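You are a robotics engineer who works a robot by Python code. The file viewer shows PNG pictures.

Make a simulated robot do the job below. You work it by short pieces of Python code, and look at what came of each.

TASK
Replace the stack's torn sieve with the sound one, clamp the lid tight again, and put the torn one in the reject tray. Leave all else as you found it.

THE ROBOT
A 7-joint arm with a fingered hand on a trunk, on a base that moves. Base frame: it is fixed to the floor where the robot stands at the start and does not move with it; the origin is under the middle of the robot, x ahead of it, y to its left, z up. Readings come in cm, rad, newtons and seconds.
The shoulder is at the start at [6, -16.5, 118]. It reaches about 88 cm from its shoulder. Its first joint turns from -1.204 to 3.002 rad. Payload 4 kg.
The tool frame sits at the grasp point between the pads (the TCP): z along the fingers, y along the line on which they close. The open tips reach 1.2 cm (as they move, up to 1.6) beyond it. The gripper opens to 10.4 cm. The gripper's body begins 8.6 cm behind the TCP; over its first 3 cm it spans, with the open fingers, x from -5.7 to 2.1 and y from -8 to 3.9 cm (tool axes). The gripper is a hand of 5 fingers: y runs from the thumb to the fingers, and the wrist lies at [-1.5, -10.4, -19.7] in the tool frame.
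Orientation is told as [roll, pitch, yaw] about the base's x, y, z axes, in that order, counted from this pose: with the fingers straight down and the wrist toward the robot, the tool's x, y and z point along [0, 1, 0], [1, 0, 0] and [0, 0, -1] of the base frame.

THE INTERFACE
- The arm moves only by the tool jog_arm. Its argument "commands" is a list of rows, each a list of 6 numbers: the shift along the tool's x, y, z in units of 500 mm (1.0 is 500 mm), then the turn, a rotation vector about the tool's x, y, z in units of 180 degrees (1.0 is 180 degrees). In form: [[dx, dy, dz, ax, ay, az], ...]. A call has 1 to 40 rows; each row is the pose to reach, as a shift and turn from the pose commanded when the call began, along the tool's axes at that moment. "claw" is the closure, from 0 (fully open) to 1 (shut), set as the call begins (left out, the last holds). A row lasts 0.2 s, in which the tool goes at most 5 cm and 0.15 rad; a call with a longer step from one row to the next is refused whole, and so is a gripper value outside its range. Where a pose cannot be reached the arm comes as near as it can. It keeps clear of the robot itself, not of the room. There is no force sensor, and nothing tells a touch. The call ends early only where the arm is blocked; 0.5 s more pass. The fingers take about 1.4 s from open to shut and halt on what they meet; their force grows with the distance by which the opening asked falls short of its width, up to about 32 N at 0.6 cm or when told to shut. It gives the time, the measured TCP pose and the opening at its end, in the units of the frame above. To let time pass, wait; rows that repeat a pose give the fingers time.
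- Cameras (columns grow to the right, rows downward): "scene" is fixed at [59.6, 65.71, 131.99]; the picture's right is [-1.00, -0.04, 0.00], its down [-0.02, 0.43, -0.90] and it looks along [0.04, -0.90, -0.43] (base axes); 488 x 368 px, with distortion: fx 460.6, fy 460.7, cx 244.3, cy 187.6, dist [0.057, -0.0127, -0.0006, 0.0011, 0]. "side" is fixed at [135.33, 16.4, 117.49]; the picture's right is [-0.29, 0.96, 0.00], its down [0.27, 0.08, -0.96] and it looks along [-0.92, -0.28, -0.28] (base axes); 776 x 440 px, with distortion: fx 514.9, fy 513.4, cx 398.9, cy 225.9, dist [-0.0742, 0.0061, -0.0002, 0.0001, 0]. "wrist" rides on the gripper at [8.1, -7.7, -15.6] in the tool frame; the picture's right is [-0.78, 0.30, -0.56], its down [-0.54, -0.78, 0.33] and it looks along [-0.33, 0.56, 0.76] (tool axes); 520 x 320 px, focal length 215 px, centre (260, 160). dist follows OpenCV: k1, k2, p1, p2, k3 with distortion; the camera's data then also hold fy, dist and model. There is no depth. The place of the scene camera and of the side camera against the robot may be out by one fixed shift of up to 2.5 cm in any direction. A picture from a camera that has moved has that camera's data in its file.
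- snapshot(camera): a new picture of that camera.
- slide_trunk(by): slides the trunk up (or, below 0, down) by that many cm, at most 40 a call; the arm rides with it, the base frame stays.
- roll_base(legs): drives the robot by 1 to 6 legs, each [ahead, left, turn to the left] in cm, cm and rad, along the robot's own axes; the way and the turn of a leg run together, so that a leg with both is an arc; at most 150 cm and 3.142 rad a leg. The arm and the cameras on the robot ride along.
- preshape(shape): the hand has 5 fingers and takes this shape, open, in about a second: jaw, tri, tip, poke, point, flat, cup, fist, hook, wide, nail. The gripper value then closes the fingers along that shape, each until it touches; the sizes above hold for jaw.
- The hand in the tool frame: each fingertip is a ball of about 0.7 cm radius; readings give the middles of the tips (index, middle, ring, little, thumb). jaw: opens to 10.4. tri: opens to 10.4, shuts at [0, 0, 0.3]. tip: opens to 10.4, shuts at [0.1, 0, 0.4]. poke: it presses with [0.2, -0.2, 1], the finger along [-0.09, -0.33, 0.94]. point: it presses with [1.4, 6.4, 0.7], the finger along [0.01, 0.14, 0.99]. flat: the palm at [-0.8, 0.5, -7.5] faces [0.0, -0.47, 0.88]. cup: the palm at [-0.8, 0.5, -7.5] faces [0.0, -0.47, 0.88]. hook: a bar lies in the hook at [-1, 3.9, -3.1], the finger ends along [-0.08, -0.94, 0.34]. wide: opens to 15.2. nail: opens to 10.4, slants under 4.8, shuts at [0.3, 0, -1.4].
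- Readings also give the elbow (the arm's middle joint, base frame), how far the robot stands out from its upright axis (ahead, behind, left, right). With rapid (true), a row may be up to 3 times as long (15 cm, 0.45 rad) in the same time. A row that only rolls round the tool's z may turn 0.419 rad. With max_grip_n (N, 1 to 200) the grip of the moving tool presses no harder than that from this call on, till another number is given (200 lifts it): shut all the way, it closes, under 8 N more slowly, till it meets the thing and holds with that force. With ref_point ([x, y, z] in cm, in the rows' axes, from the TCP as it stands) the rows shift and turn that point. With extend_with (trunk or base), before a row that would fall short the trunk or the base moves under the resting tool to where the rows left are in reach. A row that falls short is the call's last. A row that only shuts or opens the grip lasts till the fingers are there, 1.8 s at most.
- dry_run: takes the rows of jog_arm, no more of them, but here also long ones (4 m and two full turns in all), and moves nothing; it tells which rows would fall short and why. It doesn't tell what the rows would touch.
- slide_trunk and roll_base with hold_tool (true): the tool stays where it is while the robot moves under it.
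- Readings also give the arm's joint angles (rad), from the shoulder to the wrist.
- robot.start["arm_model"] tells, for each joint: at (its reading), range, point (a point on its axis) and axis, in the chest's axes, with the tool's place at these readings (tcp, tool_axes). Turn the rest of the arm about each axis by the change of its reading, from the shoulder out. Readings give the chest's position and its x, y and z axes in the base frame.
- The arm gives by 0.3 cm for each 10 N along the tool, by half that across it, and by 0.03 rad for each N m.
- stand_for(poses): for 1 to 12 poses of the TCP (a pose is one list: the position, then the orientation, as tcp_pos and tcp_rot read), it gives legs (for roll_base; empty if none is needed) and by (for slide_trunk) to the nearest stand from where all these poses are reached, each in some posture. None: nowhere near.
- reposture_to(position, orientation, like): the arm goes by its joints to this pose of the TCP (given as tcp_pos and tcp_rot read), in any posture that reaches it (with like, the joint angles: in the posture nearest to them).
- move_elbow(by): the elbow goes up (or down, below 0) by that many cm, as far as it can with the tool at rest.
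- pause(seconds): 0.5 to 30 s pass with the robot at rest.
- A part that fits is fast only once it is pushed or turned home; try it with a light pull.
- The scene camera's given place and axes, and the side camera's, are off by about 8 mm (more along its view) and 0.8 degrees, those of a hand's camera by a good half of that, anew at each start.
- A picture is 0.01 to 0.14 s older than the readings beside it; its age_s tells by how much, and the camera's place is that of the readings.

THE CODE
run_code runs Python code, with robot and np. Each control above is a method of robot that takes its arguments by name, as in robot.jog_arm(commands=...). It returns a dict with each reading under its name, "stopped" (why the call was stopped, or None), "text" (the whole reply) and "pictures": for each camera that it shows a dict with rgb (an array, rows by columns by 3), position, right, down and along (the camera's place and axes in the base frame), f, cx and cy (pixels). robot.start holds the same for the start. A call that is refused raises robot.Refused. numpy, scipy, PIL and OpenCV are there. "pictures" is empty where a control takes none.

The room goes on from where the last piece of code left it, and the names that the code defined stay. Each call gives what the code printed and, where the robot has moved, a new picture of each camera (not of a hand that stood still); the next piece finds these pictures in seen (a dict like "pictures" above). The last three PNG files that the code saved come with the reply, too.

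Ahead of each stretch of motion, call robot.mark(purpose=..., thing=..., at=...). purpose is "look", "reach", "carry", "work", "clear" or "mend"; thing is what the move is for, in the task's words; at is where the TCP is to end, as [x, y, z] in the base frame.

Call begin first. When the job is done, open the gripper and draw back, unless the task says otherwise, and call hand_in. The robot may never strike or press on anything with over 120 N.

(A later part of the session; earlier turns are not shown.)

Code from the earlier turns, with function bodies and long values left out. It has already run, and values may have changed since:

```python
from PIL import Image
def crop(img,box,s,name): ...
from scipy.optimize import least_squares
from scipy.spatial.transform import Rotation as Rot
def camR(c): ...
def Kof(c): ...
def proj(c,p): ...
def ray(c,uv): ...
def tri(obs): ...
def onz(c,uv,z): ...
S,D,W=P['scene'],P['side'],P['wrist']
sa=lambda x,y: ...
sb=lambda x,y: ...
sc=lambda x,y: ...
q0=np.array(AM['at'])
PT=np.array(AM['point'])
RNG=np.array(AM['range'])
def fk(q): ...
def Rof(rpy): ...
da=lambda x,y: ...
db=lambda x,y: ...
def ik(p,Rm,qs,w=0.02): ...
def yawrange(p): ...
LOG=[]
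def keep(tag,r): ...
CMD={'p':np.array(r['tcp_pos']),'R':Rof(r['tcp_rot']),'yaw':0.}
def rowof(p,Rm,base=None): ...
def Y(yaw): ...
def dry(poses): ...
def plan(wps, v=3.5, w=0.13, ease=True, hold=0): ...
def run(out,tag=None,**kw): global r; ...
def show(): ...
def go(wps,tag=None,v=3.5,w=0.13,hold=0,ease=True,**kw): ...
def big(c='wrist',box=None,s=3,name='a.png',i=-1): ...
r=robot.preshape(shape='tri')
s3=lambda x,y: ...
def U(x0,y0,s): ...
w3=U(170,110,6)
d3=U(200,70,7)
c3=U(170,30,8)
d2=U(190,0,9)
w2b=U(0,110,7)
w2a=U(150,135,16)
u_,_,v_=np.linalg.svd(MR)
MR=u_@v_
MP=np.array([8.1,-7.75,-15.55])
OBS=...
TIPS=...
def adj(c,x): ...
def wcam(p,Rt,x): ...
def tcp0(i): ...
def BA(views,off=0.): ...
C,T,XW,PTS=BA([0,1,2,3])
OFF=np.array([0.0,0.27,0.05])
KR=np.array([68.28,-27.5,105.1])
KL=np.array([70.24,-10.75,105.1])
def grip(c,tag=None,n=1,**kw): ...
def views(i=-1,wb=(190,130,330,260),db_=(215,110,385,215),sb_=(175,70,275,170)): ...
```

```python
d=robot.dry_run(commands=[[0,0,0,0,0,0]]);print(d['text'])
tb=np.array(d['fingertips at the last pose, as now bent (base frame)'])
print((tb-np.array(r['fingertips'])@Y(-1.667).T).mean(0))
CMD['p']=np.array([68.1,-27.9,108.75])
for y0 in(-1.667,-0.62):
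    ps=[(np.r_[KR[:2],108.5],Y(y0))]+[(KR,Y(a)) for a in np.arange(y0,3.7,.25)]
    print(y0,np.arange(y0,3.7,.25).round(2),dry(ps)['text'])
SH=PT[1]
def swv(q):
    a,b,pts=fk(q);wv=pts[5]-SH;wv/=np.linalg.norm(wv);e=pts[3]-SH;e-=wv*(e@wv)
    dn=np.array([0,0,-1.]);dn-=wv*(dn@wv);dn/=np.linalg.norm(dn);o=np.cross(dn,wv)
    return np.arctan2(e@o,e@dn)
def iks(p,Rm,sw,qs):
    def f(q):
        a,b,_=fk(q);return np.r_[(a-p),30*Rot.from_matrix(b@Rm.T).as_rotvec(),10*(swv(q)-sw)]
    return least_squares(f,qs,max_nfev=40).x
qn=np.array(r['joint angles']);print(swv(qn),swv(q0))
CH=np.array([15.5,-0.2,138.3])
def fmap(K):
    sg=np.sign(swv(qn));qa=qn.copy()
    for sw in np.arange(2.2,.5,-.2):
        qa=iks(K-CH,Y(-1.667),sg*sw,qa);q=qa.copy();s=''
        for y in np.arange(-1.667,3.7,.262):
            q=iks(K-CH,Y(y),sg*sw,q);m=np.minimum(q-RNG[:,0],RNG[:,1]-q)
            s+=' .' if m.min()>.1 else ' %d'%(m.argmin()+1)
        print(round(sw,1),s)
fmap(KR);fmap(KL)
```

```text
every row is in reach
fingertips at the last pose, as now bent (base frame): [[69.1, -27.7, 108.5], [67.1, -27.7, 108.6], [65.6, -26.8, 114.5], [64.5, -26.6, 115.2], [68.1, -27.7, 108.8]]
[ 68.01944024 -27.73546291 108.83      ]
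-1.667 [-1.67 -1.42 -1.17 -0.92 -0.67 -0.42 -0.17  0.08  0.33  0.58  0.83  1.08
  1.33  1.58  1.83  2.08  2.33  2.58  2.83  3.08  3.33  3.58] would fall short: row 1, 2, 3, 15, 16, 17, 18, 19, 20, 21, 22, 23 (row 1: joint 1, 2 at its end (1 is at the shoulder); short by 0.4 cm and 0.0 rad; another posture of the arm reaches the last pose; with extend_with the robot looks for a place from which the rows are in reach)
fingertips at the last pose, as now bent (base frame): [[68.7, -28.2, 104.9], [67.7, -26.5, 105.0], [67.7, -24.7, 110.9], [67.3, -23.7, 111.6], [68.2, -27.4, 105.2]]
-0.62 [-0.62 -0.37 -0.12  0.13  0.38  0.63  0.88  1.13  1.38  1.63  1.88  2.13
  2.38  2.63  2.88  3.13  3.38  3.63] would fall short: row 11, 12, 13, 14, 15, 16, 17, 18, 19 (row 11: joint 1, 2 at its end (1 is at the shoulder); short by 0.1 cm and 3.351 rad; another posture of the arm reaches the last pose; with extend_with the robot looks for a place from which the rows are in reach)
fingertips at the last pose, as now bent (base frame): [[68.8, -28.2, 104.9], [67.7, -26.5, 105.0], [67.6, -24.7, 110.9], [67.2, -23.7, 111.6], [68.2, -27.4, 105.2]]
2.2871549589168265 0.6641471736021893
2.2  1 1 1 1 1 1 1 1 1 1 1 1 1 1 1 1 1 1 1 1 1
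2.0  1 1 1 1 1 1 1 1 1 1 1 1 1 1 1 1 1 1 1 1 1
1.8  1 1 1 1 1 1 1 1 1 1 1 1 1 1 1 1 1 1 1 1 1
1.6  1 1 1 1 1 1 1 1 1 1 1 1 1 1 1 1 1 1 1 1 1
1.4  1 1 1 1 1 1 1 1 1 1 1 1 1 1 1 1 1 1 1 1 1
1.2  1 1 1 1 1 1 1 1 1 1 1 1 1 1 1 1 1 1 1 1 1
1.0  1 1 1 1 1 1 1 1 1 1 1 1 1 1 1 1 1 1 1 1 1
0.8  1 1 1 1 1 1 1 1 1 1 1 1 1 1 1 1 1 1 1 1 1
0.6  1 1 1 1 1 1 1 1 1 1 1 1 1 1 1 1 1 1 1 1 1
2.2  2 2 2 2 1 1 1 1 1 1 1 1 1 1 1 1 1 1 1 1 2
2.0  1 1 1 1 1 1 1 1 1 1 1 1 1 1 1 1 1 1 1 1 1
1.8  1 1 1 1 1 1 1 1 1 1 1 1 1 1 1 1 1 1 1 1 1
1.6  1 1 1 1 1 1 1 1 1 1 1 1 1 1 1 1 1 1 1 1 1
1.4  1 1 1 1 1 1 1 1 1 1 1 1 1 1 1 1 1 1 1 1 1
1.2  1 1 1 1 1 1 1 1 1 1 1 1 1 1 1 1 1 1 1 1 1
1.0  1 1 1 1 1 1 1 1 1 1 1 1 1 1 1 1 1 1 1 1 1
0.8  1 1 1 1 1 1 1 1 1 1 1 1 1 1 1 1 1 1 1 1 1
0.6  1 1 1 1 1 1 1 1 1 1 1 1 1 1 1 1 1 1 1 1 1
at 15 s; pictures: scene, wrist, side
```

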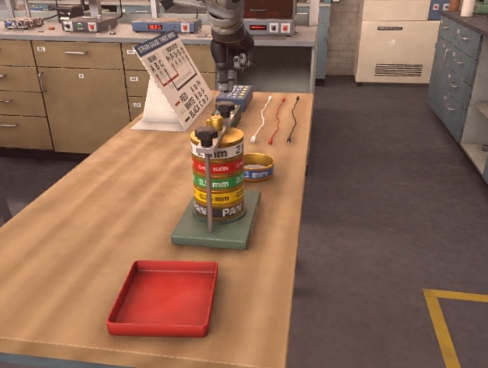

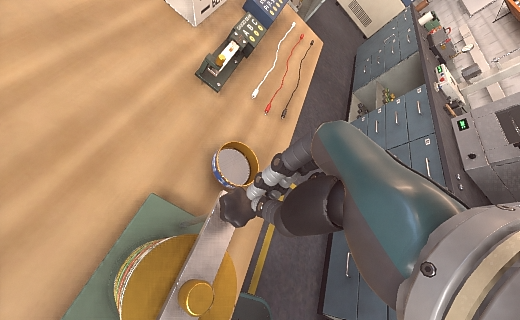

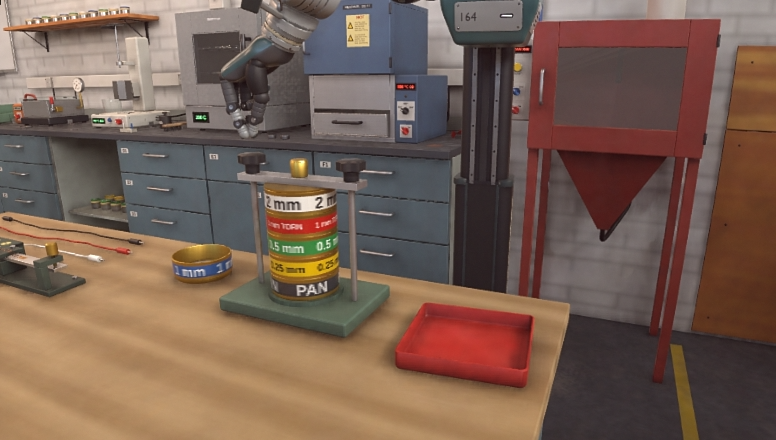

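```python
qA=qn.copy();qA[0]+=np.pi;qA[1]=np.pi-qA[1];qA[2]-=np.pi
print(fk(qA)[0],fk(qn)[0],fk(qA)[2][3],fk(qn)[2][3])
def fmap(K,pr=False):
    qa=qA.copy()
    print('    '+''.join('%5.1f'%y for y in np.arange(-1.667,3.7,.262)))
    for sw in np.arange(2.2,.5,-.2):
        qa=iks(K-CH,Y(-1.667),sw,qa);q=qa.copy();s='';Q=[]
        for y in np.arange(-1.667,3.7,.262):
            q=iks(K-CH,Y(y),sw,q);m=np.minimum(q-RNG[:,0],RNG[:,1]-q);Q.append(q)
            s+='  %d/%d'%(m.argmin()+1,int(max(0,min(9,m.min()*10))))
        print('%.1f'%sw,s)
        if pr and abs(sw-1.4)<.01 or pr and abs(sw-1.8)<.01:print(np.array(Q)[::2].round(2))
fmap(KR,True);fmap(KL,True)
```

```text
[ 52.43552657 -27.02352676 -28.78181805] [ 52.43924637 -27.0282583  -28.79117427] [ 33.17996314 -33.78625689  10.18830003] [ 33.18666562 -33.78937165  10.18069796]
     -1.7 -1.4 -1.1 -0.9 -0.6 -0.4 -0.1  0.2  0.4  0.7  1.0  1.2  1.5  1.7  2.0  2.3  2.5  2.8  3.0  3.3  3.6
2.2   3/1  3/1  3/1  3/0  3/0  3/0  3/0  3/0  3/0  3/0  3/0  3/0  3/1  5/1  5/2  3/2  3/2  3/2  7/1  7/0  7/0
2.0   7/3  3/3  3/3  3/3  3/2  3/2  3/2  3/2  3/2  3/2  3/3  3/3  5/3  5/3  5/4  5/4  6/3  6/2  6/2  7/0  7/0
1.8   6/2  6/3  6/4  6/5  4/5  4/5  4/5  4/6  4/6  3/7  3/7  5/6  5/5  5/5  6/5  6/4  6/3  6/2  6/1  7/1  7/0
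[[ 1.5   0.77 -1.88  1.63  1.15 -1.76  2.57]
 [ 1.51  0.91 -1.91  1.83  0.89 -1.57  2.2 ]
 [ 1.51  1.07 -1.92  1.95  0.7  -1.26  1.77]
 [ 1.48  1.21 -1.89  1.95  0.74 -0.86  1.21]
 [ 1.45  1.26 -1.84  1.82  1.26 -0.57  0.27]
 [ 1.43  1.2  -1.8   1.61  2.   -0.7  -0.83]
 [ 1.43  1.06 -1.78  1.36  2.26 -1.07 -1.47]
 [ 1.43  0.89 -1.77  1.13  2.27 -1.43 -1.92]
 [ 1.43  0.74 -1.78  0.99  2.14 -1.7  -2.33]
 [ 1.44  0.65 -1.8   0.99  1.92 -1.85 -2.71]
 [ 1.46  0.64 -1.82  1.15  1.68 -1.89 -3.06]]
1.6   6/1  6/2  6/3  6/4  4/5  4/5  4/5  4/6  4/6  4/7  4/9  5/8  5/7  6/6  6/4  6/3  6/2  6/1  6/0  6/0  7/0
1.4   6/0  6/0  6/2  6/3  6/5  4/5  4/5  4/6  4/6  4/7  4/9  6/8  6/7  6/5  6/3  6/2  6/1  6/0  6/0  6/0  6/0
[[ 1.11  0.78 -1.32  1.63  0.83 -2.01  2.4 ]
 [ 1.01  0.91 -1.25  1.83  0.63 -1.79  1.97]
 [ 0.84  1.05 -1.1   1.95  0.55 -1.46  1.49]
 [ 0.64  1.14 -0.87  1.95  0.7  -1.09  0.91]
 [ 0.58  1.17 -0.76  1.82  1.16 -0.88  0.1 ]
 [ 0.73  1.13 -0.86  1.61  1.66 -0.99 -0.73]
 [ 0.95  1.03 -1.04  1.36  1.9  -1.29 -1.33]
 [ 1.1   0.87 -1.18  1.13  1.93 -1.62 -1.81]
 [ 1.19  0.73 -1.26  0.99  1.8  -1.88 -2.25]
 [ 1.21  0.65 -1.3   0.99  1.59 -2.04 -2.67]
 [ 1.2   0.64 -1.32  1.15  1.34 -2.11 -3.08]]
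1.2   6/0  6/0  6/1  6/2  6/4  4/5  4/5  4/6  4/6  4/7  6/8  6/7  6/5  6/4  6/2  6/1  6/0  6/0  6/0  6/0  6/0
1.0   6/0  6/0  6/0  6/2  6/3  4/5  4/5  4/6  4/6  4/7  6/7  6/6  6/4  6/3  6/1  6/0  6/0  6/0  6/0  6/0  6/0
0.8   6/0  6/0  6/0  6/1  6/3  6/5  4/5  4/6  4/6  6/6  6/5  6/4  6/3  6/1  6/0  6/0  6/0  6/0  6/0  6/0  6/0
0.6   6/0  6/0  6/0  6/1  6/3  6/4  6/5  6/5  6/5  6/5  6/4  6/3  6/2  6/0  6/0  6/0  6/0  6/0  6/0  6/0  6/0
     -1.7 -1.4 -1.1 -0.9 -0.6 -0.4 -0.1  0.2  0.4  0.7  1.0  1.2  1.5  1.7  2.0  2.3  2.5  2.8  3.0  3.3  3.6
2.2   7/2  3/2  3/2  3/2  3/2  3/1  3/1  3/1  3/1  3/1  3/1  3/1  5/1  5/1  5/1  5/1  5/2  3/3  3/3  7/2  7/0
2.0   7/2  7/3  6/4  3/4  3/4  3/3  3/3  3/3  3/3  3/3  3/3  3/4  3/4  5/3  5/3  5/3  5/4  6/3  6/2  6/2  7/0
1.8   6/1  6/2  6/3  6/4  6/5  4/6  4/5  4/5  4/6  3/6  3/6  3/6  5/7  5/6  5/5  5/5  6/4  6/3  6/2  6/1  6/1
[[ 1.5   0.34 -1.88  1.42  1.32 -1.83  2.76]
 [ 1.52  0.45 -1.91  1.66  1.06 -1.7   2.43]
 [ 1.53  0.6  -1.93  1.85  0.82 -1.47  2.05]
 [ 1.53  0.76 -1.94  1.93  0.69 -1.12  1.59]
 [ 1.52  0.87 -1.92  1.88  0.87 -0.73  0.94]
 [ 1.5   0.89 -1.89  1.72  1.58 -0.57 -0.17]
 [ 1.49  0.79 -1.85  1.48  2.15 -0.83 -1.11]
 [ 1.47  0.64 -1.83  1.23  2.3  -1.21 -1.65]
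 [ 1.46  0.46 -1.83  1.01  2.24 -1.55 -2.08]
 [ 1.46  0.32 -1.83  0.9   2.07 -1.79 -2.49]
 [ 1.46  0.26 -1.84  0.97  1.83 -1.89 -2.87]]
1.6   6/0  6/1  6/1  6/2  6/4  6/5  4/5  4/5  4/6  4/7  4/7  4/9  5/9  5/7  6/7  6/5  6/3  6/2  6/1  6/0  6/0
1.4   6/0  6/0  6/0  6/1  6/3  6/4  4/5  4/5  4/6  4/7  4/7  4/9  6/9  6/7  6/5  6/4  6/2  6/1  6/0  6/0  6/0
[[ 1.24  0.37 -1.48  1.42  0.98 -2.07  2.65]
 [ 1.2   0.49 -1.48  1.66  0.75 -1.94  2.24]
 [ 1.15  0.64 -1.46  1.85  0.58 -1.68  1.8 ]
 [ 1.08  0.79 -1.38  1.93  0.58 -1.32  1.3 ]
 [ 1.02  0.89 -1.29  1.88  0.83 -0.98  0.65]
 [ 1.04  0.89 -1.25  1.72  1.36 -0.88 -0.22]
 [ 1.11  0.79 -1.28  1.48  1.79 -1.08 -0.97]
 [ 1.19  0.64 -1.33  1.23  1.94 -1.41 -1.52]
 [ 1.25  0.47 -1.38  1.01  1.9  -1.73 -1.99]
 [ 1.28  0.33 -1.41  0.9   1.73 -1.96 -2.43]
 [ 1.28  0.28 -1.44  0.97  1.49 -2.08 -2.85]]
1.2   6/0  6/0  6/0  6/0  6/2  6/4  4/5  4/5  4/6  4/7  4/7  4/9  6/7  6/6  6/4  6/3  6/1  6/0  6/0  6/0  6/0
1.0   6/0  6/0  6/0  6/0  6/1  6/3  6/5  4/5  4/6  4/7  4/7  6/7  6/6  6/5  6/3  6/2  6/0  6/0  6/0  6/0  6/0
0.8   6/0  6/0  6/0  6/0  6/1  6/3  6/4  4/5  4/6  4/7  6/6  6/6  6/5  6/3  6/2  6/1  6/0  6/0  6/0  6/0  6/0
0.6   6/0  6/0  6/0  6/0  6/1  6/2  6/4  6/5  6/5  6/5  6/5  6/4  6/3  6/2  6/1  6/0  6/0  6/0  6/0  6/0  6/0
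at 15 s; pictures: none, as the robot has not moved
```

```python
qe=iks(np.r_[KR[:2],112]-CH,Y(-1.667),1.85,np.array([1.5,0.77,-1.88,1.63,1.15,-1.76,2.57]));print(qe.round(2))
for zs in(108.8,114):
    qs=iks(np.r_[KR[:2],zs]-CH,Y(-1.667),2.28,qn);print(qs.round(2))
    for t in np.linspace(0,1,11):
        a,b,pts=fk(qs+(qe-qs)*t);print((a+CH).round(1),b[:,2].round(2),(pts[3]+CH).round(0))
```

```text
[ 1.71  0.79 -1.96  1.69  1.28 -1.81  2.55]
[-1.19  2.55  0.68  1.67  1.52 -1.45  2.63]
[ 68.3 -27.5 108.8] [-0. -0. -1.] [ 49. -34. 148.]
[ 66.4 -42.3 116.6] [ 0.09 -0.14 -0.99] [ 42. -39. 153.]
[ 60.  -53.  120.5] [ 0.11 -0.19 -0.97] [ 35. -44. 154.]
[ 52.7 -58.7 119.3] [ 0.11 -0.15 -0.98] [ 28. -47. 152.]
[ 47.7 -59.3 114.2] [ 0.1  -0.03 -0.99] [ 24. -49. 147.]
[ 46.6 -55.6 107.9] [ 0.1   0.12 -0.99] [ 22. -50. 141.]
[ 49.1 -49.  103. ] [ 0.07  0.26 -0.96] [ 25. -50. 136.]
[ 53.7 -41.4 101. ] [ 0.02  0.34 -0.94] [ 30. -49. 132.]
[ 58.9 -34.5 102.1] [-0.03  0.33 -0.94] [ 36. -46. 132.]
[ 63.8 -29.6 105.8] [-0.05  0.21 -0.98] [ 42. -43. 135.]
[ 68.3 -27.5 112. ] [-0. -0. -1.] [ 47. -39. 141.]
[-1.06  2.54  0.67  1.7   1.59 -1.5   2.58]
[ 68.3 -27.5 114. ] [-0. -0. -1.] [ 47. -34. 151.]
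[ 65.8 -41.5 120.6] [ 0.09 -0.11 -0.99] [ 40. -39. 155.]
[ 59.5 -51.7 123.1] [ 0.12 -0.14 -0.98] [ 33. -44. 155.]
[ 52.7 -57.1 121. ] [ 0.13 -0.09 -0.99] [ 27. -47. 152.]
[ 48.4 -57.6 115.5] [ 0.13  0.03 -0.99] [ 23. -49. 147.]
[ 47.7 -54.  109.2] [ 0.12  0.17 -0.98] [ 22. -50. 141.]
[ 50.2 -47.8 104.3] [ 0.08  0.3  -0.95] [ 25. -50. 136.]
[ 54.5 -40.5 102.2] [ 0.02  0.36 -0.93] [ 30. -49. 132.]
[ 59.3 -34.  103. ] [-0.03  0.34 -0.94] [ 36. -46. 132.]
[ 63.9 -29.4 106.3] [-0.05  0.22 -0.98] [ 42. -43. 135.]
[ 68.3 -27.5 112. ] [-0. -0. -1.] [ 47. -39. 141.]
at 15 s; pictures: none, as the robot has not moved
```

```python
def segd(p,a,b):
    t=np.clip((p-a)@(b-a)/max((b-a)@(b-a),1e-9),0,1);return np.linalg.norm(p-a-t*(b-a))
res=[]
p0=fk(qn)[0]+CH
for x in(56,60,64):
 for y in(-36,-42,-48):
  for z in(116,122):
   for yaw in(-1.2,-0.6,0):
    for sw in(1.8,2.1):
      pe=np.array([x,y,z]);qq=iks(pe-CH,Y(yaw),sw,np.array([1.7,1.1,-2.0,2.0,0.8,-1.3,1.8]))
      m=np.minimum(qq-RNG[:,0],RNG[:,1]-qq).min()
      if m<.15 or qq[1]>1.45:continue
      Pp=np.array([fk(qn+(qq-qn)*t)[0]+CH for t in np.linspace(0,1,21)])
      dev=max(segd(p,p0,pe) for p in Pp);ln=np.linalg.norm(np.diff(Pp,axis=0),axis=1).sum()+np.linalg.norm(pe-KR)
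      if dev<19.5 and Pp[:,2].min()>106:res.append((round(ln,1),round(dev,1),Pp[2:,2].min().round(1),x,y,z,yaw,sw,qq.round(2)))
res.sort(key=lambda a:a[0])
for a in res[:15]:print(a)
```

```text
at 15 s; pictures: none, as the robot has not moved
```

```python
def jp(qa,qb,n=15): return np.array([fk(qa+(qb-qa)*t)[0]+CH for t in np.linspace(0,1,n)])
# natural local IK: least joint motion along a straight line
def track(q,pa,ya,pb,yb,n=8):
    for t in np.linspace(0,1,n+1)[1:]:
        q,e=ik(pa+(pb-pa)*t-CH,Y(ya+(yb-ya)*t),q,w=0.3)
    return q,e
res=[]
for ps,ys in [((68,-28,118),-1.667),((64,-32,118),-1.0),((61,-31,118),-.6),((62,-38,118),-1.0),((60,-42,118),-1.0),((58,-46,118),-1.4),((62,-36,118),-.3)]:
    ps=np.array(ps,float);qs,e=track(qn,p0,-1.667,ps,ys);print(ps,ys,qs.round(2),round(e,2),round(swv(qs),2))
    for pe,ye in [((68,-28,116),-1.667),((66,-30,118),-1.2),((64,-32,118),-1.0),((62,-38,118),-1.0),((58,-46,118),-1.4)]:
      for sw in(1.8,2.1):
        pe=np.array(pe,float);qq=iks(pe-CH,Y(ye),sw,np.array([1.7,1.1,-2.0,2.0,0.8,-1.3,1.8]))
        m=np.minimum(qq-RNG[:,0],RNG[:,1]-qq).min();Pp=jp(qs,qq)
        dev=max(segd(p,ps,pe) for p in Pp);ln=np.linalg.norm(np.diff(Pp,axis=0),axis=1).sum()+np.linalg.norm(pe-KR)+np.linalg.norm(ps-p0)
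        res.append((round(ln,1),round(dev,1),round(min(ps[2],pe[2])-Pp[:,2].min(),1),round(m,2),ps,ys,pe,ye,sw,qq.round(2)))
res.sort(key=lambda a:a[1]+2*a[2])
for a in res[:25]:print(*a)
```

```text
[ 68. -28. 118.] -1.667 [-1.    2.49  0.72  1.72  1.6  -1.59  2.53] 0.0 2.22
[ 64. -32. 118.] -1.0 [-0.72  2.19  0.48  2.09  1.19 -1.31  2.07] 0.0 2.14
[ 61. -31. 118.] -0.6 [-0.52  1.99  0.33  2.26  1.02 -1.17  1.72] 0.0 2.0
[ 62. -38. 118.] -1.0 [-0.56  1.99  0.33  2.1   1.1  -1.31  1.9 ] 0.0 2.02
[ 60. -42. 118.] -1.0 [-0.36  1.78  0.22  2.1   1.01 -1.4   1.71] 0.0 1.82
[ 58. -46. 118.] -1.4 [-0.4   1.82  0.23  2.01  1.1  -1.55  1.99] 0.0 1.87
[ 62. -36. 118.] -0.3 [-0.14  1.85 -0.05  2.14  1.09 -0.9   1.17] 0.01 1.92
56.0 5.6 5.1 0.12 [ 60. -42. 118.] -1.0 [ 62. -38. 118.] -1.0 1.8 [ 2.32  1.31 -2.44  2.1   1.02 -1.48  1.8 ]
50.0 5.6 5.2 0.12 [ 62. -36. 118.] -0.3 [ 62. -38. 118.] -1.0 1.8 [ 2.32  1.31 -2.44  2.1   1.02 -1.48  1.8 ]
62.4 5.7 5.2 -0.25 [ 60. -42. 118.] -1.0 [ 58. -46. 118.] -1.4 1.8 [ 2.67  1.38 -2.81  2.01  1.07 -1.6   1.96]
56.7 6.9 4.9 0.12 [ 61. -31. 118.] -0.6 [ 62. -38. 118.] -1.0 1.8 [ 2.32  1.31 -2.44  2.1   1.02 -1.48  1.8 ]
67.0 6.1 5.6 -0.25 [ 61. -31. 118.] -0.6 [ 58. -46. 118.] -1.4 1.8 [ 2.67  1.38 -2.81  2.01  1.07 -1.6   1.96]
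63.9 6.4 5.7 0.12 [ 58. -46. 118.] -1.4 [ 62. -38. 118.] -1.0 1.8 [ 2.32  1.31 -2.44  2.1   1.02 -1.48  1.8 ]
59.3 6.2 5.8 -0.25 [ 62. -36. 118.] -0.3 [ 58. -46. 118.] -1.4 1.8 [ 2.67  1.38 -2.81  2.01  1.07 -1.6   1.96]
69.5 6.5 5.8 -0.25 [ 58. -46. 118.] -1.4 [ 58. -46. 118.] -1.4 1.8 [ 2.67  1.38 -2.81  2.01  1.07 -1.6   1.96]
48.9 6.6 5.9 0.42 [ 62. -36. 118.] -0.3 [ 64. -32. 118.] -1.0 1.8 [ 2.03  1.16 -2.14  2.09  1.05 -1.58  1.94]
57.0 6.6 6.0 0.42 [ 60. -42. 118.] -1.0 [ 64. -32. 118.] -1.0 1.8 [ 2.03  1.16 -2.14  2.09  1.05 -1.58  1.94]
72.0 7.0 6.2 -0.25 [ 62. -38. 118.] -1.0 [ 58. -46. 118.] -1.4 1.8 [ 2.67  1.38 -2.81  2.01  1.07 -1.6   1.96]
65.2 7.4 6.7 0.42 [ 58. -46. 118.] -1.4 [ 64. -32. 118.] -1.0 1.8 [ 2.03  1.16 -2.14  2.09  1.05 -1.58  1.94]
54.7 9.8 5.7 0.42 [ 61. -31. 118.] -0.6 [ 64. -32. 118.] -1.0 1.8 [ 2.03  1.16 -2.14  2.09  1.05 -1.58  1.94]
83.7 9.0 6.5 -0.25 [ 64. -32. 118.] -1.0 [ 58. -46. 118.] -1.4 1.8 [ 2.67  1.38 -2.81  2.01  1.07 -1.6   1.96]
63.0 10.7 5.7 0.12 [ 62. -38. 118.] -1.0 [ 62. -38. 118.] -1.0 1.8 [ 2.32  1.31 -2.44  2.1   1.02 -1.48  1.8 ]
61.8 9.3 6.5 0.42 [ 62. -38. 118.] -1.0 [ 64. -32. 118.] -1.0 1.8 [ 2.03  1.16 -2.14  2.09  1.05 -1.58  1.94]
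51.8 8.0 7.3 0.3 [ 62. -36. 118.] -0.3 [ 66. -30. 118.] -1.2 1.8 [ 1.91  1.02 -2.01  1.98  1.13 -1.71  2.13]
60.8 8.3 7.6 0.3 [ 60. -42. 118.] -1.0 [ 66. -30. 118.] -1.2 1.8 [ 1.91  1.02 -2.01  1.98  1.13 -1.71  2.13]
57.7 10.1 7.2 0.3 [ 61. -31. 118.] -0.6 [ 66. -30. 118.] -1.2 1.8 [ 1.91  1.02 -2.01  1.98  1.13 -1.71  2.13]
67.4 8.7 8.0 -0.33 [ 61. -31. 118.] -0.6 [ 62. -38. 118.] -1.0 2.1 [ 2.63  1.08 -2.9   2.1   1.13 -1.24  1.93]
72.3 13.5 5.7 0.12 [ 64. -32. 118.] -1.0 [ 62. -38. 118.] -1.0 1.8 [ 2.32  1.31 -2.44  2.1   1.02 -1.48  1.8 ]
69.1 9.0 8.2 0.3 [ 58. -46. 118.] -1.4 [ 66. -30. 118.] -1.2 1.8 [ 1.91  1.02 -2.01  1.98  1.13 -1.71  2.13]
65.1 9.8 8.0 0.3 [ 62. -38. 118.] -1.0 [ 66. -30. 118.] -1.2 1.8 [ 1.91  1.02 -2.01  1.98  1.13 -1.71  2.13]
63.9 10.5 8.1 -0.06 [ 61. -31. 118.] -0.6 [ 64. -32. 118.] -1.0 2.1 [ 2.4   0.98 -2.62  2.09  1.17 -1.34  2.06]
60.0 11.8 7.8 -0.06 [ 62. -36. 118.] -0.3 [ 64. -32. 118.] -1.0 2.1 [ 2.4   0.98 -2.62  2.09  1.17 -1.34  2.06]
at 15 s; pictures: none, as the robot has not moved
```

```python
class Short(Exception):pass
def run(out,tag=None,check=True,**kw):
    global r
    rows=[rowof(o[:3],Y(o[3])) for o in out]
    if check:
        d=robot.dry_run(commands=rows)
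        if 'every row is in reach' not in d['text']: raise Short('dry: '+d['text'])
    r=robot.jog_arm(commands=rows,**kw)
    CMD.update(p=out[-1][:3].copy(),R=Y(out[-1][3]),yaw=out[-1][3])
    show()
    if tag: keep(tag,r)
    if r['stopped'] or 'out of reach' in r['text']: raise Short('fell short')
    return r
robot.mark(purpose='mend',thing='arm posture for turning the clamp knobs',at=[64,-31,114])
go([([62,-35,117],-0.4)],tag='mend',claw=0.35)
qs=np.array(r['joint angles']);ps=fk(qs)[0]+CH;print(swv(qs))
for pe,ye in [((64,-32,114),-1.0),((65,-30,113),-.7),((66,-30,112),-.6),((64,-32,115),-.6),((67,-29,112),-1.0)]:
  for sw in(1.5,1.65,1.8):
    pe=np.array(pe,float);qq=iks(pe-CH,Y(ye),sw,np.array([1.5,1.1,-1.8,2.0,0.8,-1.3,1.8]));Pp=jp(qs,qq)
    print(pe,ye,sw,qq.round(2),round(max(segd(p,ps,pe) for p in Pp),1),Pp[Pp[:,2].argmin()].round(1))
```

```text
t 18.0 tcp [61.83, -34.78, 117.06] [0.003, 0.003, -0.399] err [-0.17  0.22  0.06] [0.004 0.002 0.001] grip 6.7 stopped None
   tips [[0.88, 3.93, 0.4], [-0.95, 4.17, 0.44], [-2.58, -0.67, -5.55], [-3.65, -0.85, -6.2], [0.0, -4.16, 0.21]] q [-0.328, 1.85, 0.147, 2.192, 1.016, -1.026, 1.354] chest [15.49, -0.56, 137.96]
1.898626493969758
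[ 64. -32. 114.] -1.0 1.5 [ 1.2   1.2  -1.29  2.08  0.8  -1.75  1.81] 7.0 [ 60.7 -36.  112. ]
[ 64. -32. 114.] -1.0 1.65 [ 1.55  1.2  -1.7   2.08  0.88 -1.65  1.9 ] 7.0 [ 60.8 -34.  111.1]
[ 64. -32. 114.] -1.0 1.8 [ 1.87  1.16 -2.08  2.08  0.95 -1.55  1.98] 6.7 [ 60.4 -32.1 110. ]
[ 65. -30. 113.] -0.7 1.5 [ 1.13  1.22 -1.25  2.11  0.75 -1.56  1.57] 6.1 [ 62.4 -33.6 111.8]
[ 65. -30. 113.] -0.7 1.65 [ 1.51  1.23 -1.68  2.11  0.82 -1.47  1.67] 6.3 [ 61.7 -33.1 111.1]
[ 65. -30. 113.] -0.7 1.8 [ 1.85  1.19 -2.09  2.11  0.87 -1.37  1.76] 6.2 [ 62.  -30.2 110.1]
[ 66. -30. 112.] -0.6 1.5 [ 1.08  1.22 -1.22  2.08  0.74 -1.47  1.47] 6.2 [ 63.2 -33.8 111.3]
[ 66. -30. 112.] -0.6 1.65 [ 1.46  1.24 -1.66  2.08  0.79 -1.38  1.57] 6.4 [ 63.2 -32.3 110.6]
[ 66. -30. 112.] -0.6 1.8 [ 1.81  1.2  -2.07  2.08  0.84 -1.28  1.66] 6.3 [ 62.7 -30.7 109.7]
[ 64. -32. 115.] -0.6 1.5 [ 1.07  1.32 -1.13  2.14  0.81 -1.48  1.42] 5.2 [ 61.9 -35.1 114.2]
[ 64. -32. 115.] -0.6 1.65 [ 1.61  1.34 -1.74  2.14  0.86 -1.38  1.51] 5.5 [ 61.3 -34.5 113.3]
[ 64. -32. 115.] -0.6 1.8 [ 2.07  1.29 -2.26  2.14  0.91 -1.28  1.6 ] 5.5 [ 61.1 -32.4 112. ]
[ 67. -29. 112.] -1.0 1.5 [ 1.24  1.06 -1.38  1.98  0.77 -1.75  1.86] 8.0 [ 62.5 -34.1 109.4]
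[ 67. -29. 112.] -1.0 1.65 [ 1.49  1.07 -1.68  1.98  0.86 -1.66  1.95] 7.9 [ 62.5 -32.  108.7]
[ 67. -29. 112.] -1.0 1.8 [ 1.73  1.04 -1.98  1.98  0.94 -1.55  2.03] 7.8 [ 62.7 -29.1 107.8]
at 18 s; pictures: scene, wrist, side
```

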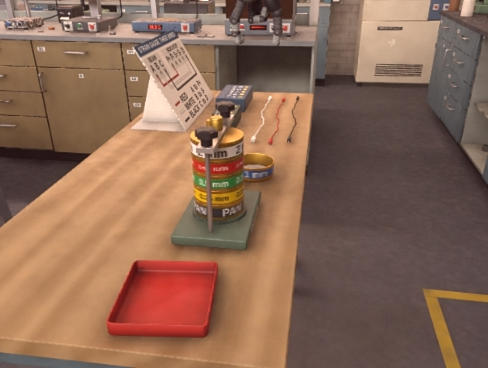

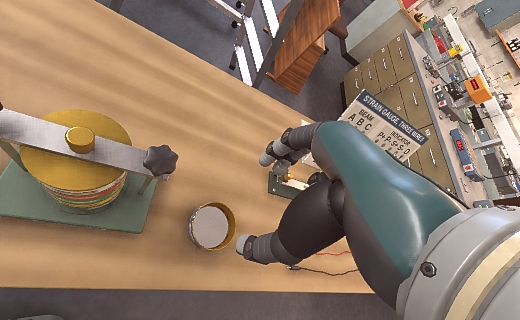

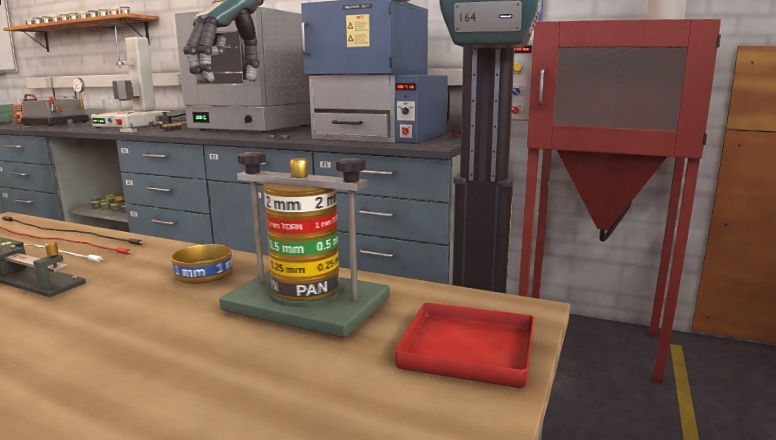

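```python
r=robot.reposture_to(position=[65,-30,113],orientation=[0,0,-0.7],like=[1.51,1.23,-1.68,2.11,0.82,-1.47,1.67])
CMD.update(p=np.array([65,-30,113.]),R=Y(-.7),yaw=-.7);show();keep('repost',r)
ys=np.arange(-1.667,3.3,.262)
ps=[(np.r_[KR[:2],108.5],Y(-1.667))]+[(KR,Y(a)) for a in ys]
print(ys.round(2),dry(ps)['text'])
```

```text
t 21.8 tcp [64.97, -29.81, 113.07] [0.003, 0.005, -0.702] err [-0.03  0.19  0.07] [ 0.006  0.002 -0.002] grip 6.7 stopped None
   tips [[0.88, 3.93, 0.4], [-0.95, 4.17, 0.44], [-2.58, -0.67, -5.55], [-3.65, -0.85, -6.2], [0.0, -4.16, 0.21]] q [1.48, 1.225, -1.625, 2.124, 0.827, -1.511, 1.663] chest [15.53, -0.44, 137.66]
[-1.67 -1.4  -1.14 -0.88 -0.62 -0.36 -0.09  0.17  0.43  0.69  0.95  1.22
  1.48  1.74  2.    2.26  2.53  2.79  3.05] would fall short: row 18, 19, 20 (row 18: joint 6, 7 at its end (1 is at the shoulder); short by 0.2 cm and 1.361 rad; another posture of the arm reaches the last pose; with extend_with the robot looks for a place from which the rows are in reach)
fingertips at the last pose, as now bent (base frame): [[64.2, -28.0, 104.7], [64.3, -26.2, 104.7], [69.2, -25.1, 110.6], [69.4, -24.0, 111.3], [72.5, -27.9, 104.8]]
at 22 s; pictures: scene, wrist, side
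```

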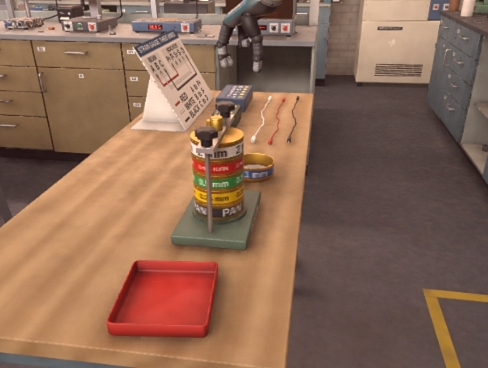

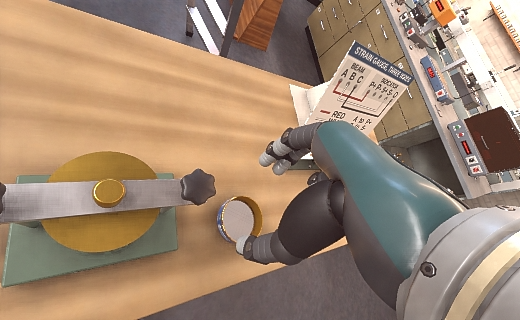

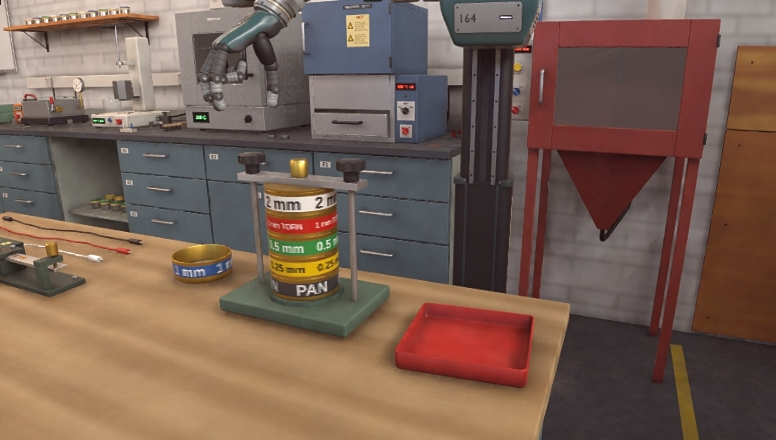

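```python
robot.mark(purpose='reach',thing='right clamp knob',at=KR.tolist())
OFF=np.array([0.0,0.2,0.05])
go([(np.r_[KR[:2],108.3]-OFF,-1.6),(KR-OFF,-1.667)],tag='atR',v=2.5)
def est(i=-1):
    p,Rm=tcp0(i%len(LOG));return p,Rm,wcam(p,Rm,XW)
print(est()[0],onz(est()[2],(0,0),105)*0, proj(est()[2],[68.28,-27.5,105.57]))
views()
```

```text
t 24.4 tcp [68.36, -27.76, 105.05] [-0.005, 0.004, -1.662] err [ 0.08 -0.06  0.  ] [0.004 0.005 0.005] grip 6.7 stopped None
   tips [[0.88, 3.93, 0.4], [-0.95, 4.17, 0.44], [-2.58, -0.67, -5.55], [-3.65, -0.85, -6.2], [0.0, -4.16, 0.21]] q [1.325, 0.794, -1.611, 1.635, 1.007, -1.899, 2.501] chest [15.69, -0.33, 138.02]
[ 68.36522383 -27.72792014 105.06042523] [ 0. -0.  0.] [[263.57276123 200.55371312]]
at 24 s; pictures: scene, wrist, side, a.png, b.png, c.png
```

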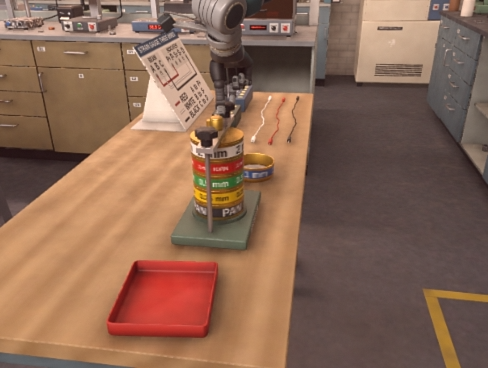

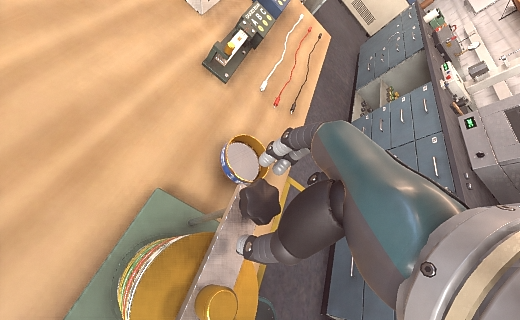

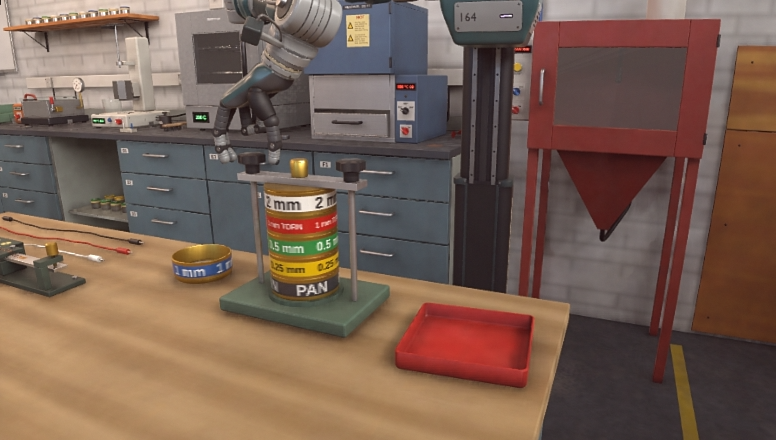

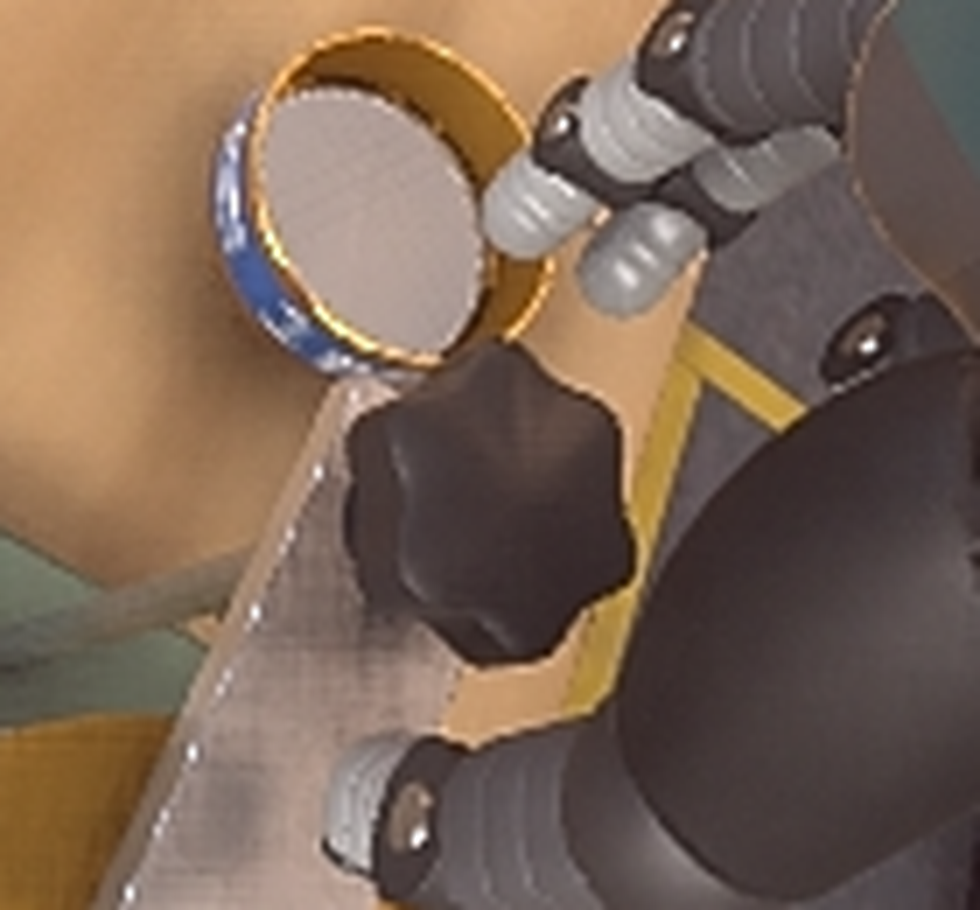

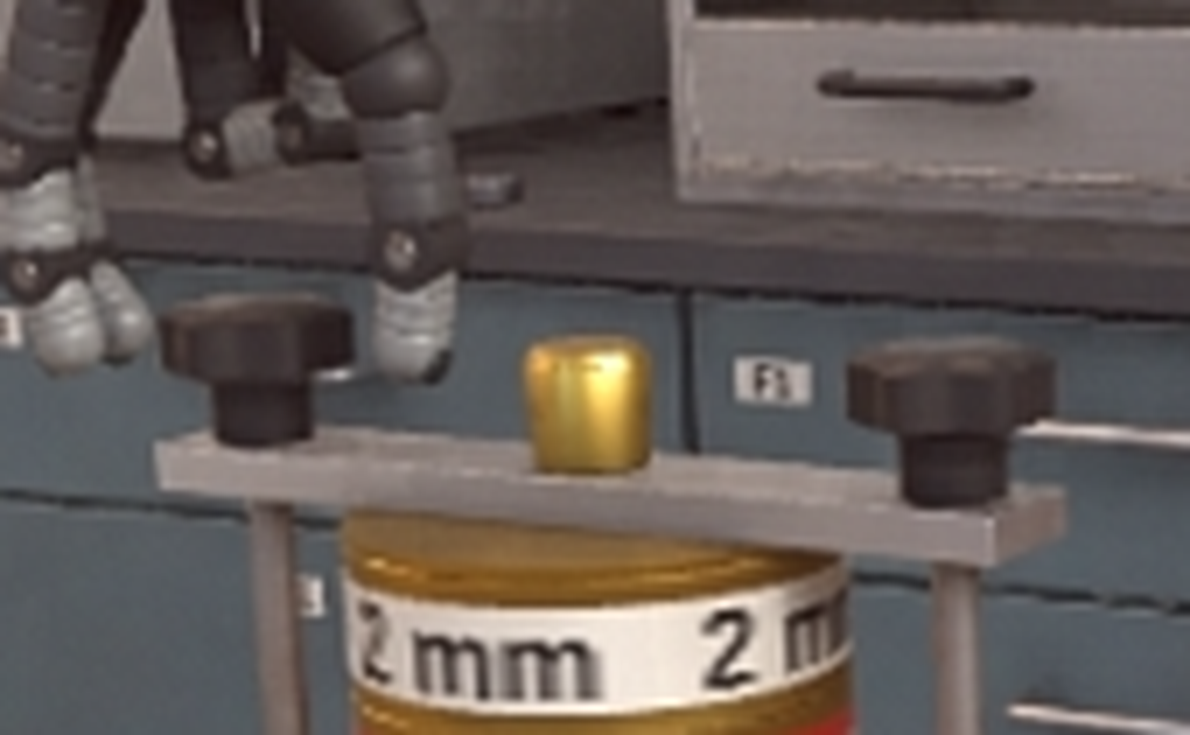

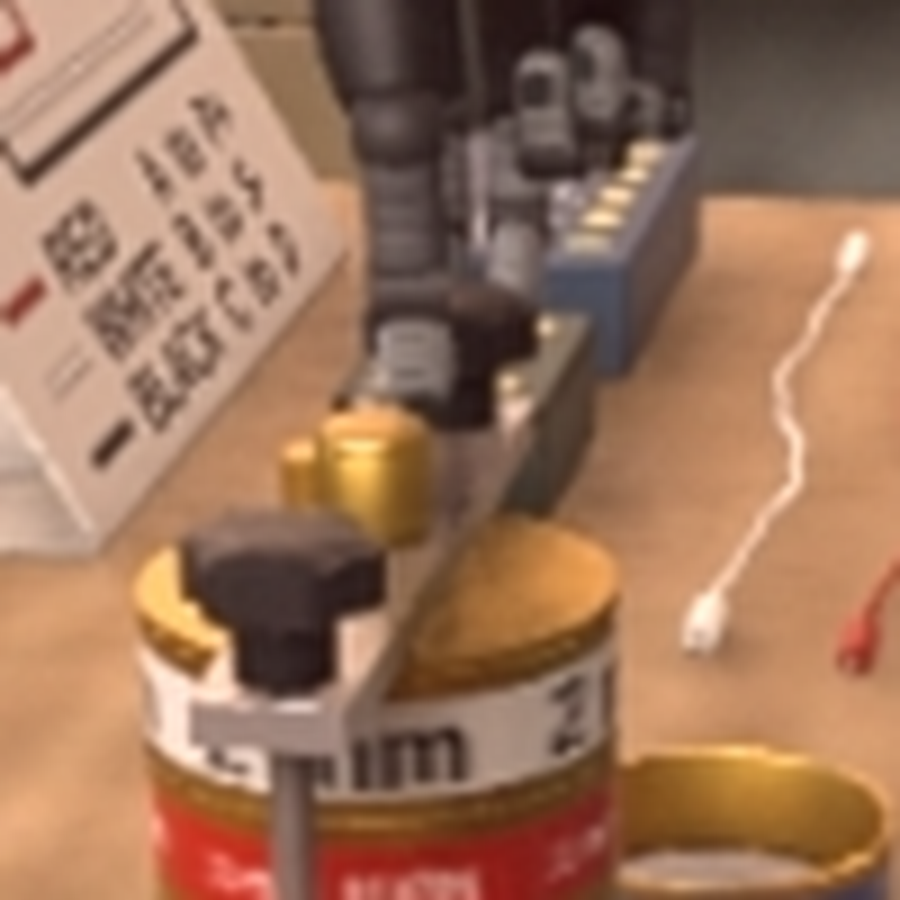

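```python
OFF=np.array([0.05,0.0,0.0])
run([np.r_[KR-OFF,-1.667]]*6,'gripR',claw=1.0)
views();
import shutil;shutil.copy('a.png','g.png')
assert 3.0<r['grip_width']<4.6
robot.mark(purpose='work',thing='right clamp knob: unscrew',at=(KR+[0,0,.1]).tolist())
go([(KR-OFF+[0,0,.1],-1.667+np.pi)],tag='turnR1',w=0.145)
crop(LOG[-2]['pics']['wrist']['rgb'],(190,130,330,260),7,'a.png');big('wrist',(190,130,330,260),7,'b.png');big('side',(215,110,385,215),7,'c.png')
```

```text
t 26.0 tcp [68.29, -27.36, 105.0] [-0.005, 0.004, -1.66] err [ 0.06  0.14 -0.1 ] [0.004 0.005 0.007] grip 3.25 stopped None
   tips [[0.92, 2.16, 0.42], [-0.94, 2.32, 0.4], [-2.48, -0.69, -5.64], [-3.74, -0.81, -6.33], [0.05, -2.58, 0.25]] q [1.325, 0.792, -1.609, 1.639, 1.009, -1.902, 2.505] chest [15.68, -0.35, 138.01]
t 31.1 tcp [68.41, -27.43, 105.22] [-0.001, -0.006, 1.472] err [0.18 0.07 0.02] [ 0.006 -0.002 -0.003] grip 2.41 stopped None
   tips [[1.14, 2.08, 0.36], [-0.68, 2.2, 0.35], [-2.51, -0.44, -6.62], [-3.73, -0.49, -7.1], [0.06, -2.51, 0.24]] q [1.41, 1.079, -1.721, 1.396, 2.218, -1.073, -1.419] chest [15.73, -0.56, 137.72]
at 31 s; pictures: scene, wrist, side, a.png, b.png, c.png
```

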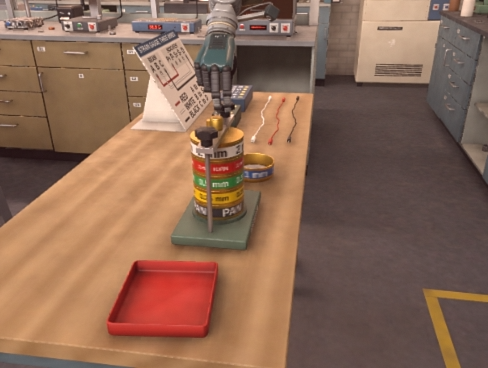

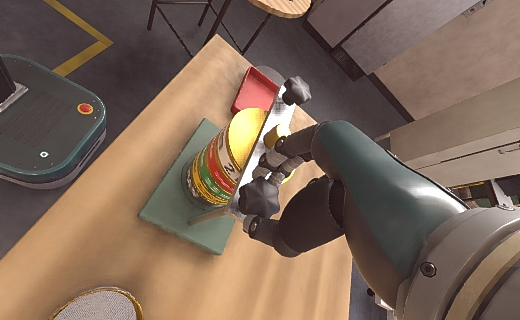

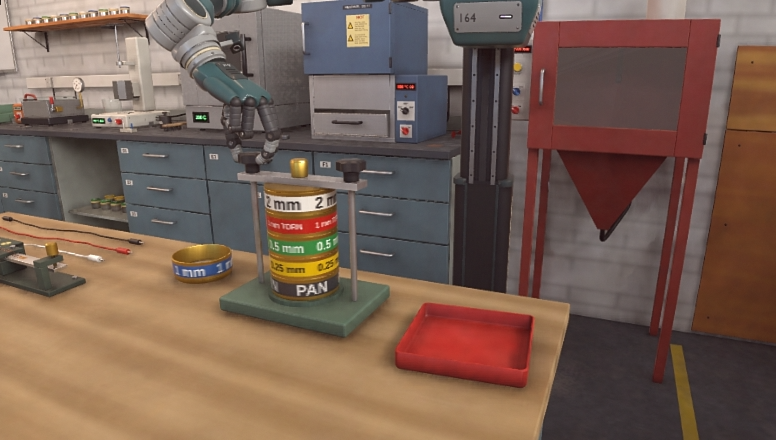

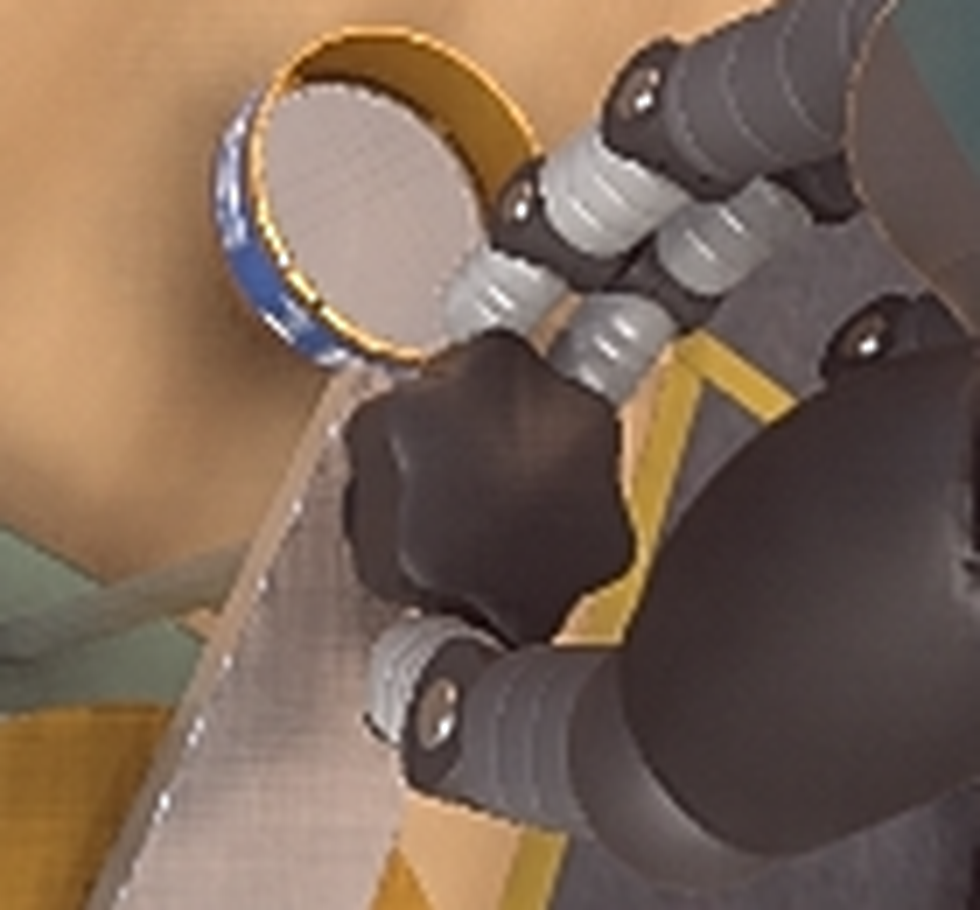

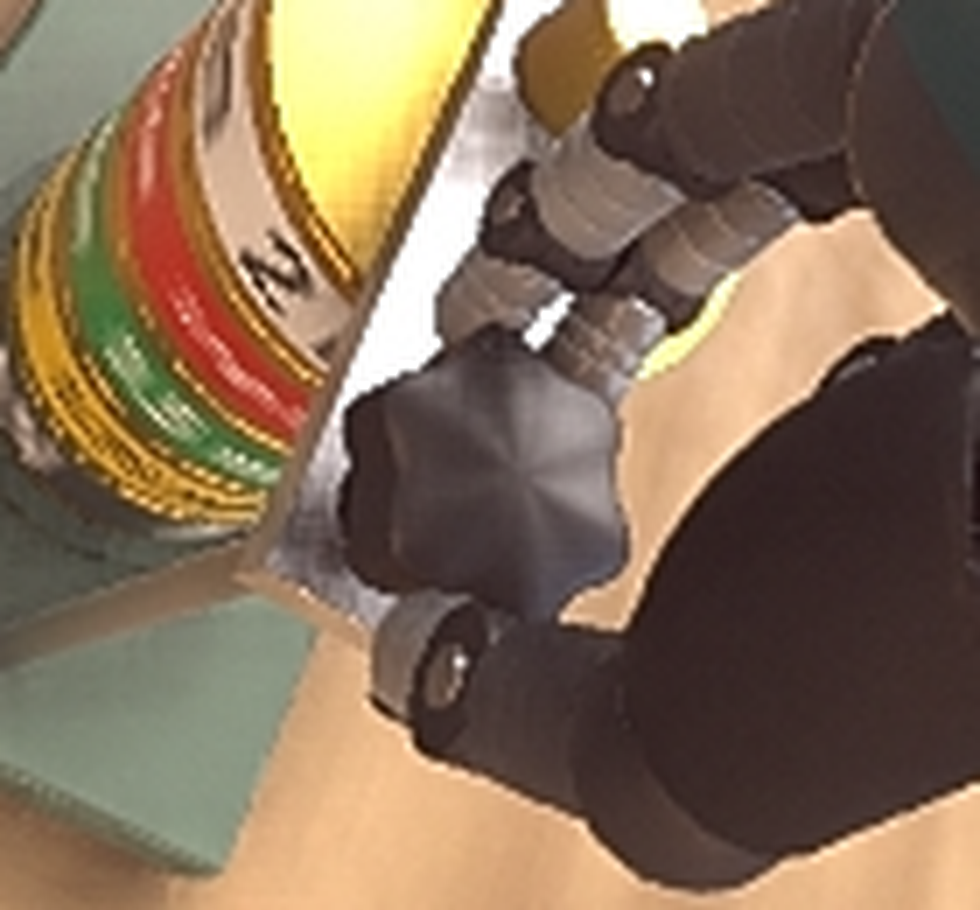

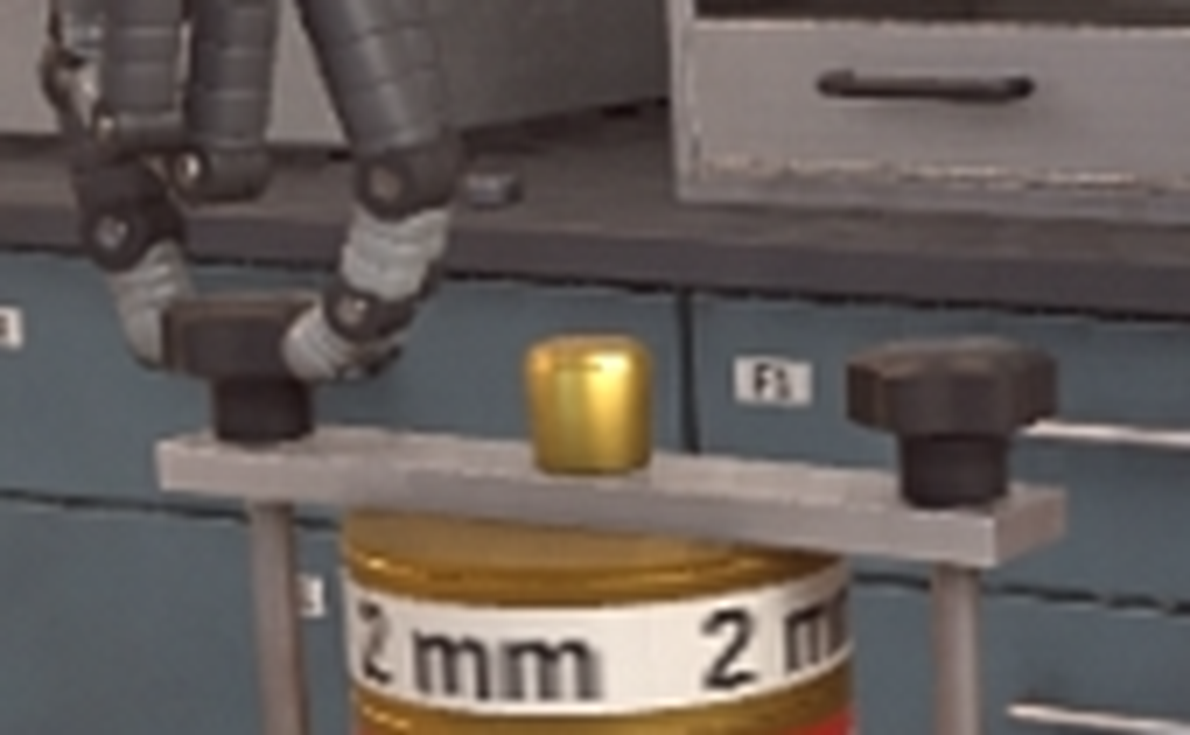

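```python
ys=np.arange(1.6,3.3,.131)
print(ys.round(2),dry([(CMD['p'],Y(a)) for a in ys])['text'])
def strip(idx,cam,box,s,name):
    ims=[np.array(Image.fromarray(LOG[i]['pics'][cam]['rgb']).crop(box).resize((int((box[2]-box[0])*s),int((box[3]-box[1])*s)),Image.BICUBIC)) for i in idx]
    Image.fromarray(np.concatenate(ims,1)).save(name)
strip([0,-2,-1],'side',(232,145,276,190),11,'a.png')
```

```text
[1.6  1.73 1.86 1.99 2.12 2.26 2.39 2.52 2.65 2.78 2.91 3.04 3.17] every row is in reach
fingertips at the last pose, as now bent (base frame): [[66.2, -28.7, 104.8], [66.0, -26.9, 104.8], [68.6, -25.0, 111.8], [68.6, -23.8, 112.3], [70.7, -27.5, 104.9]]
at 31 s; pictures: scene, wrist, side, a.png
```

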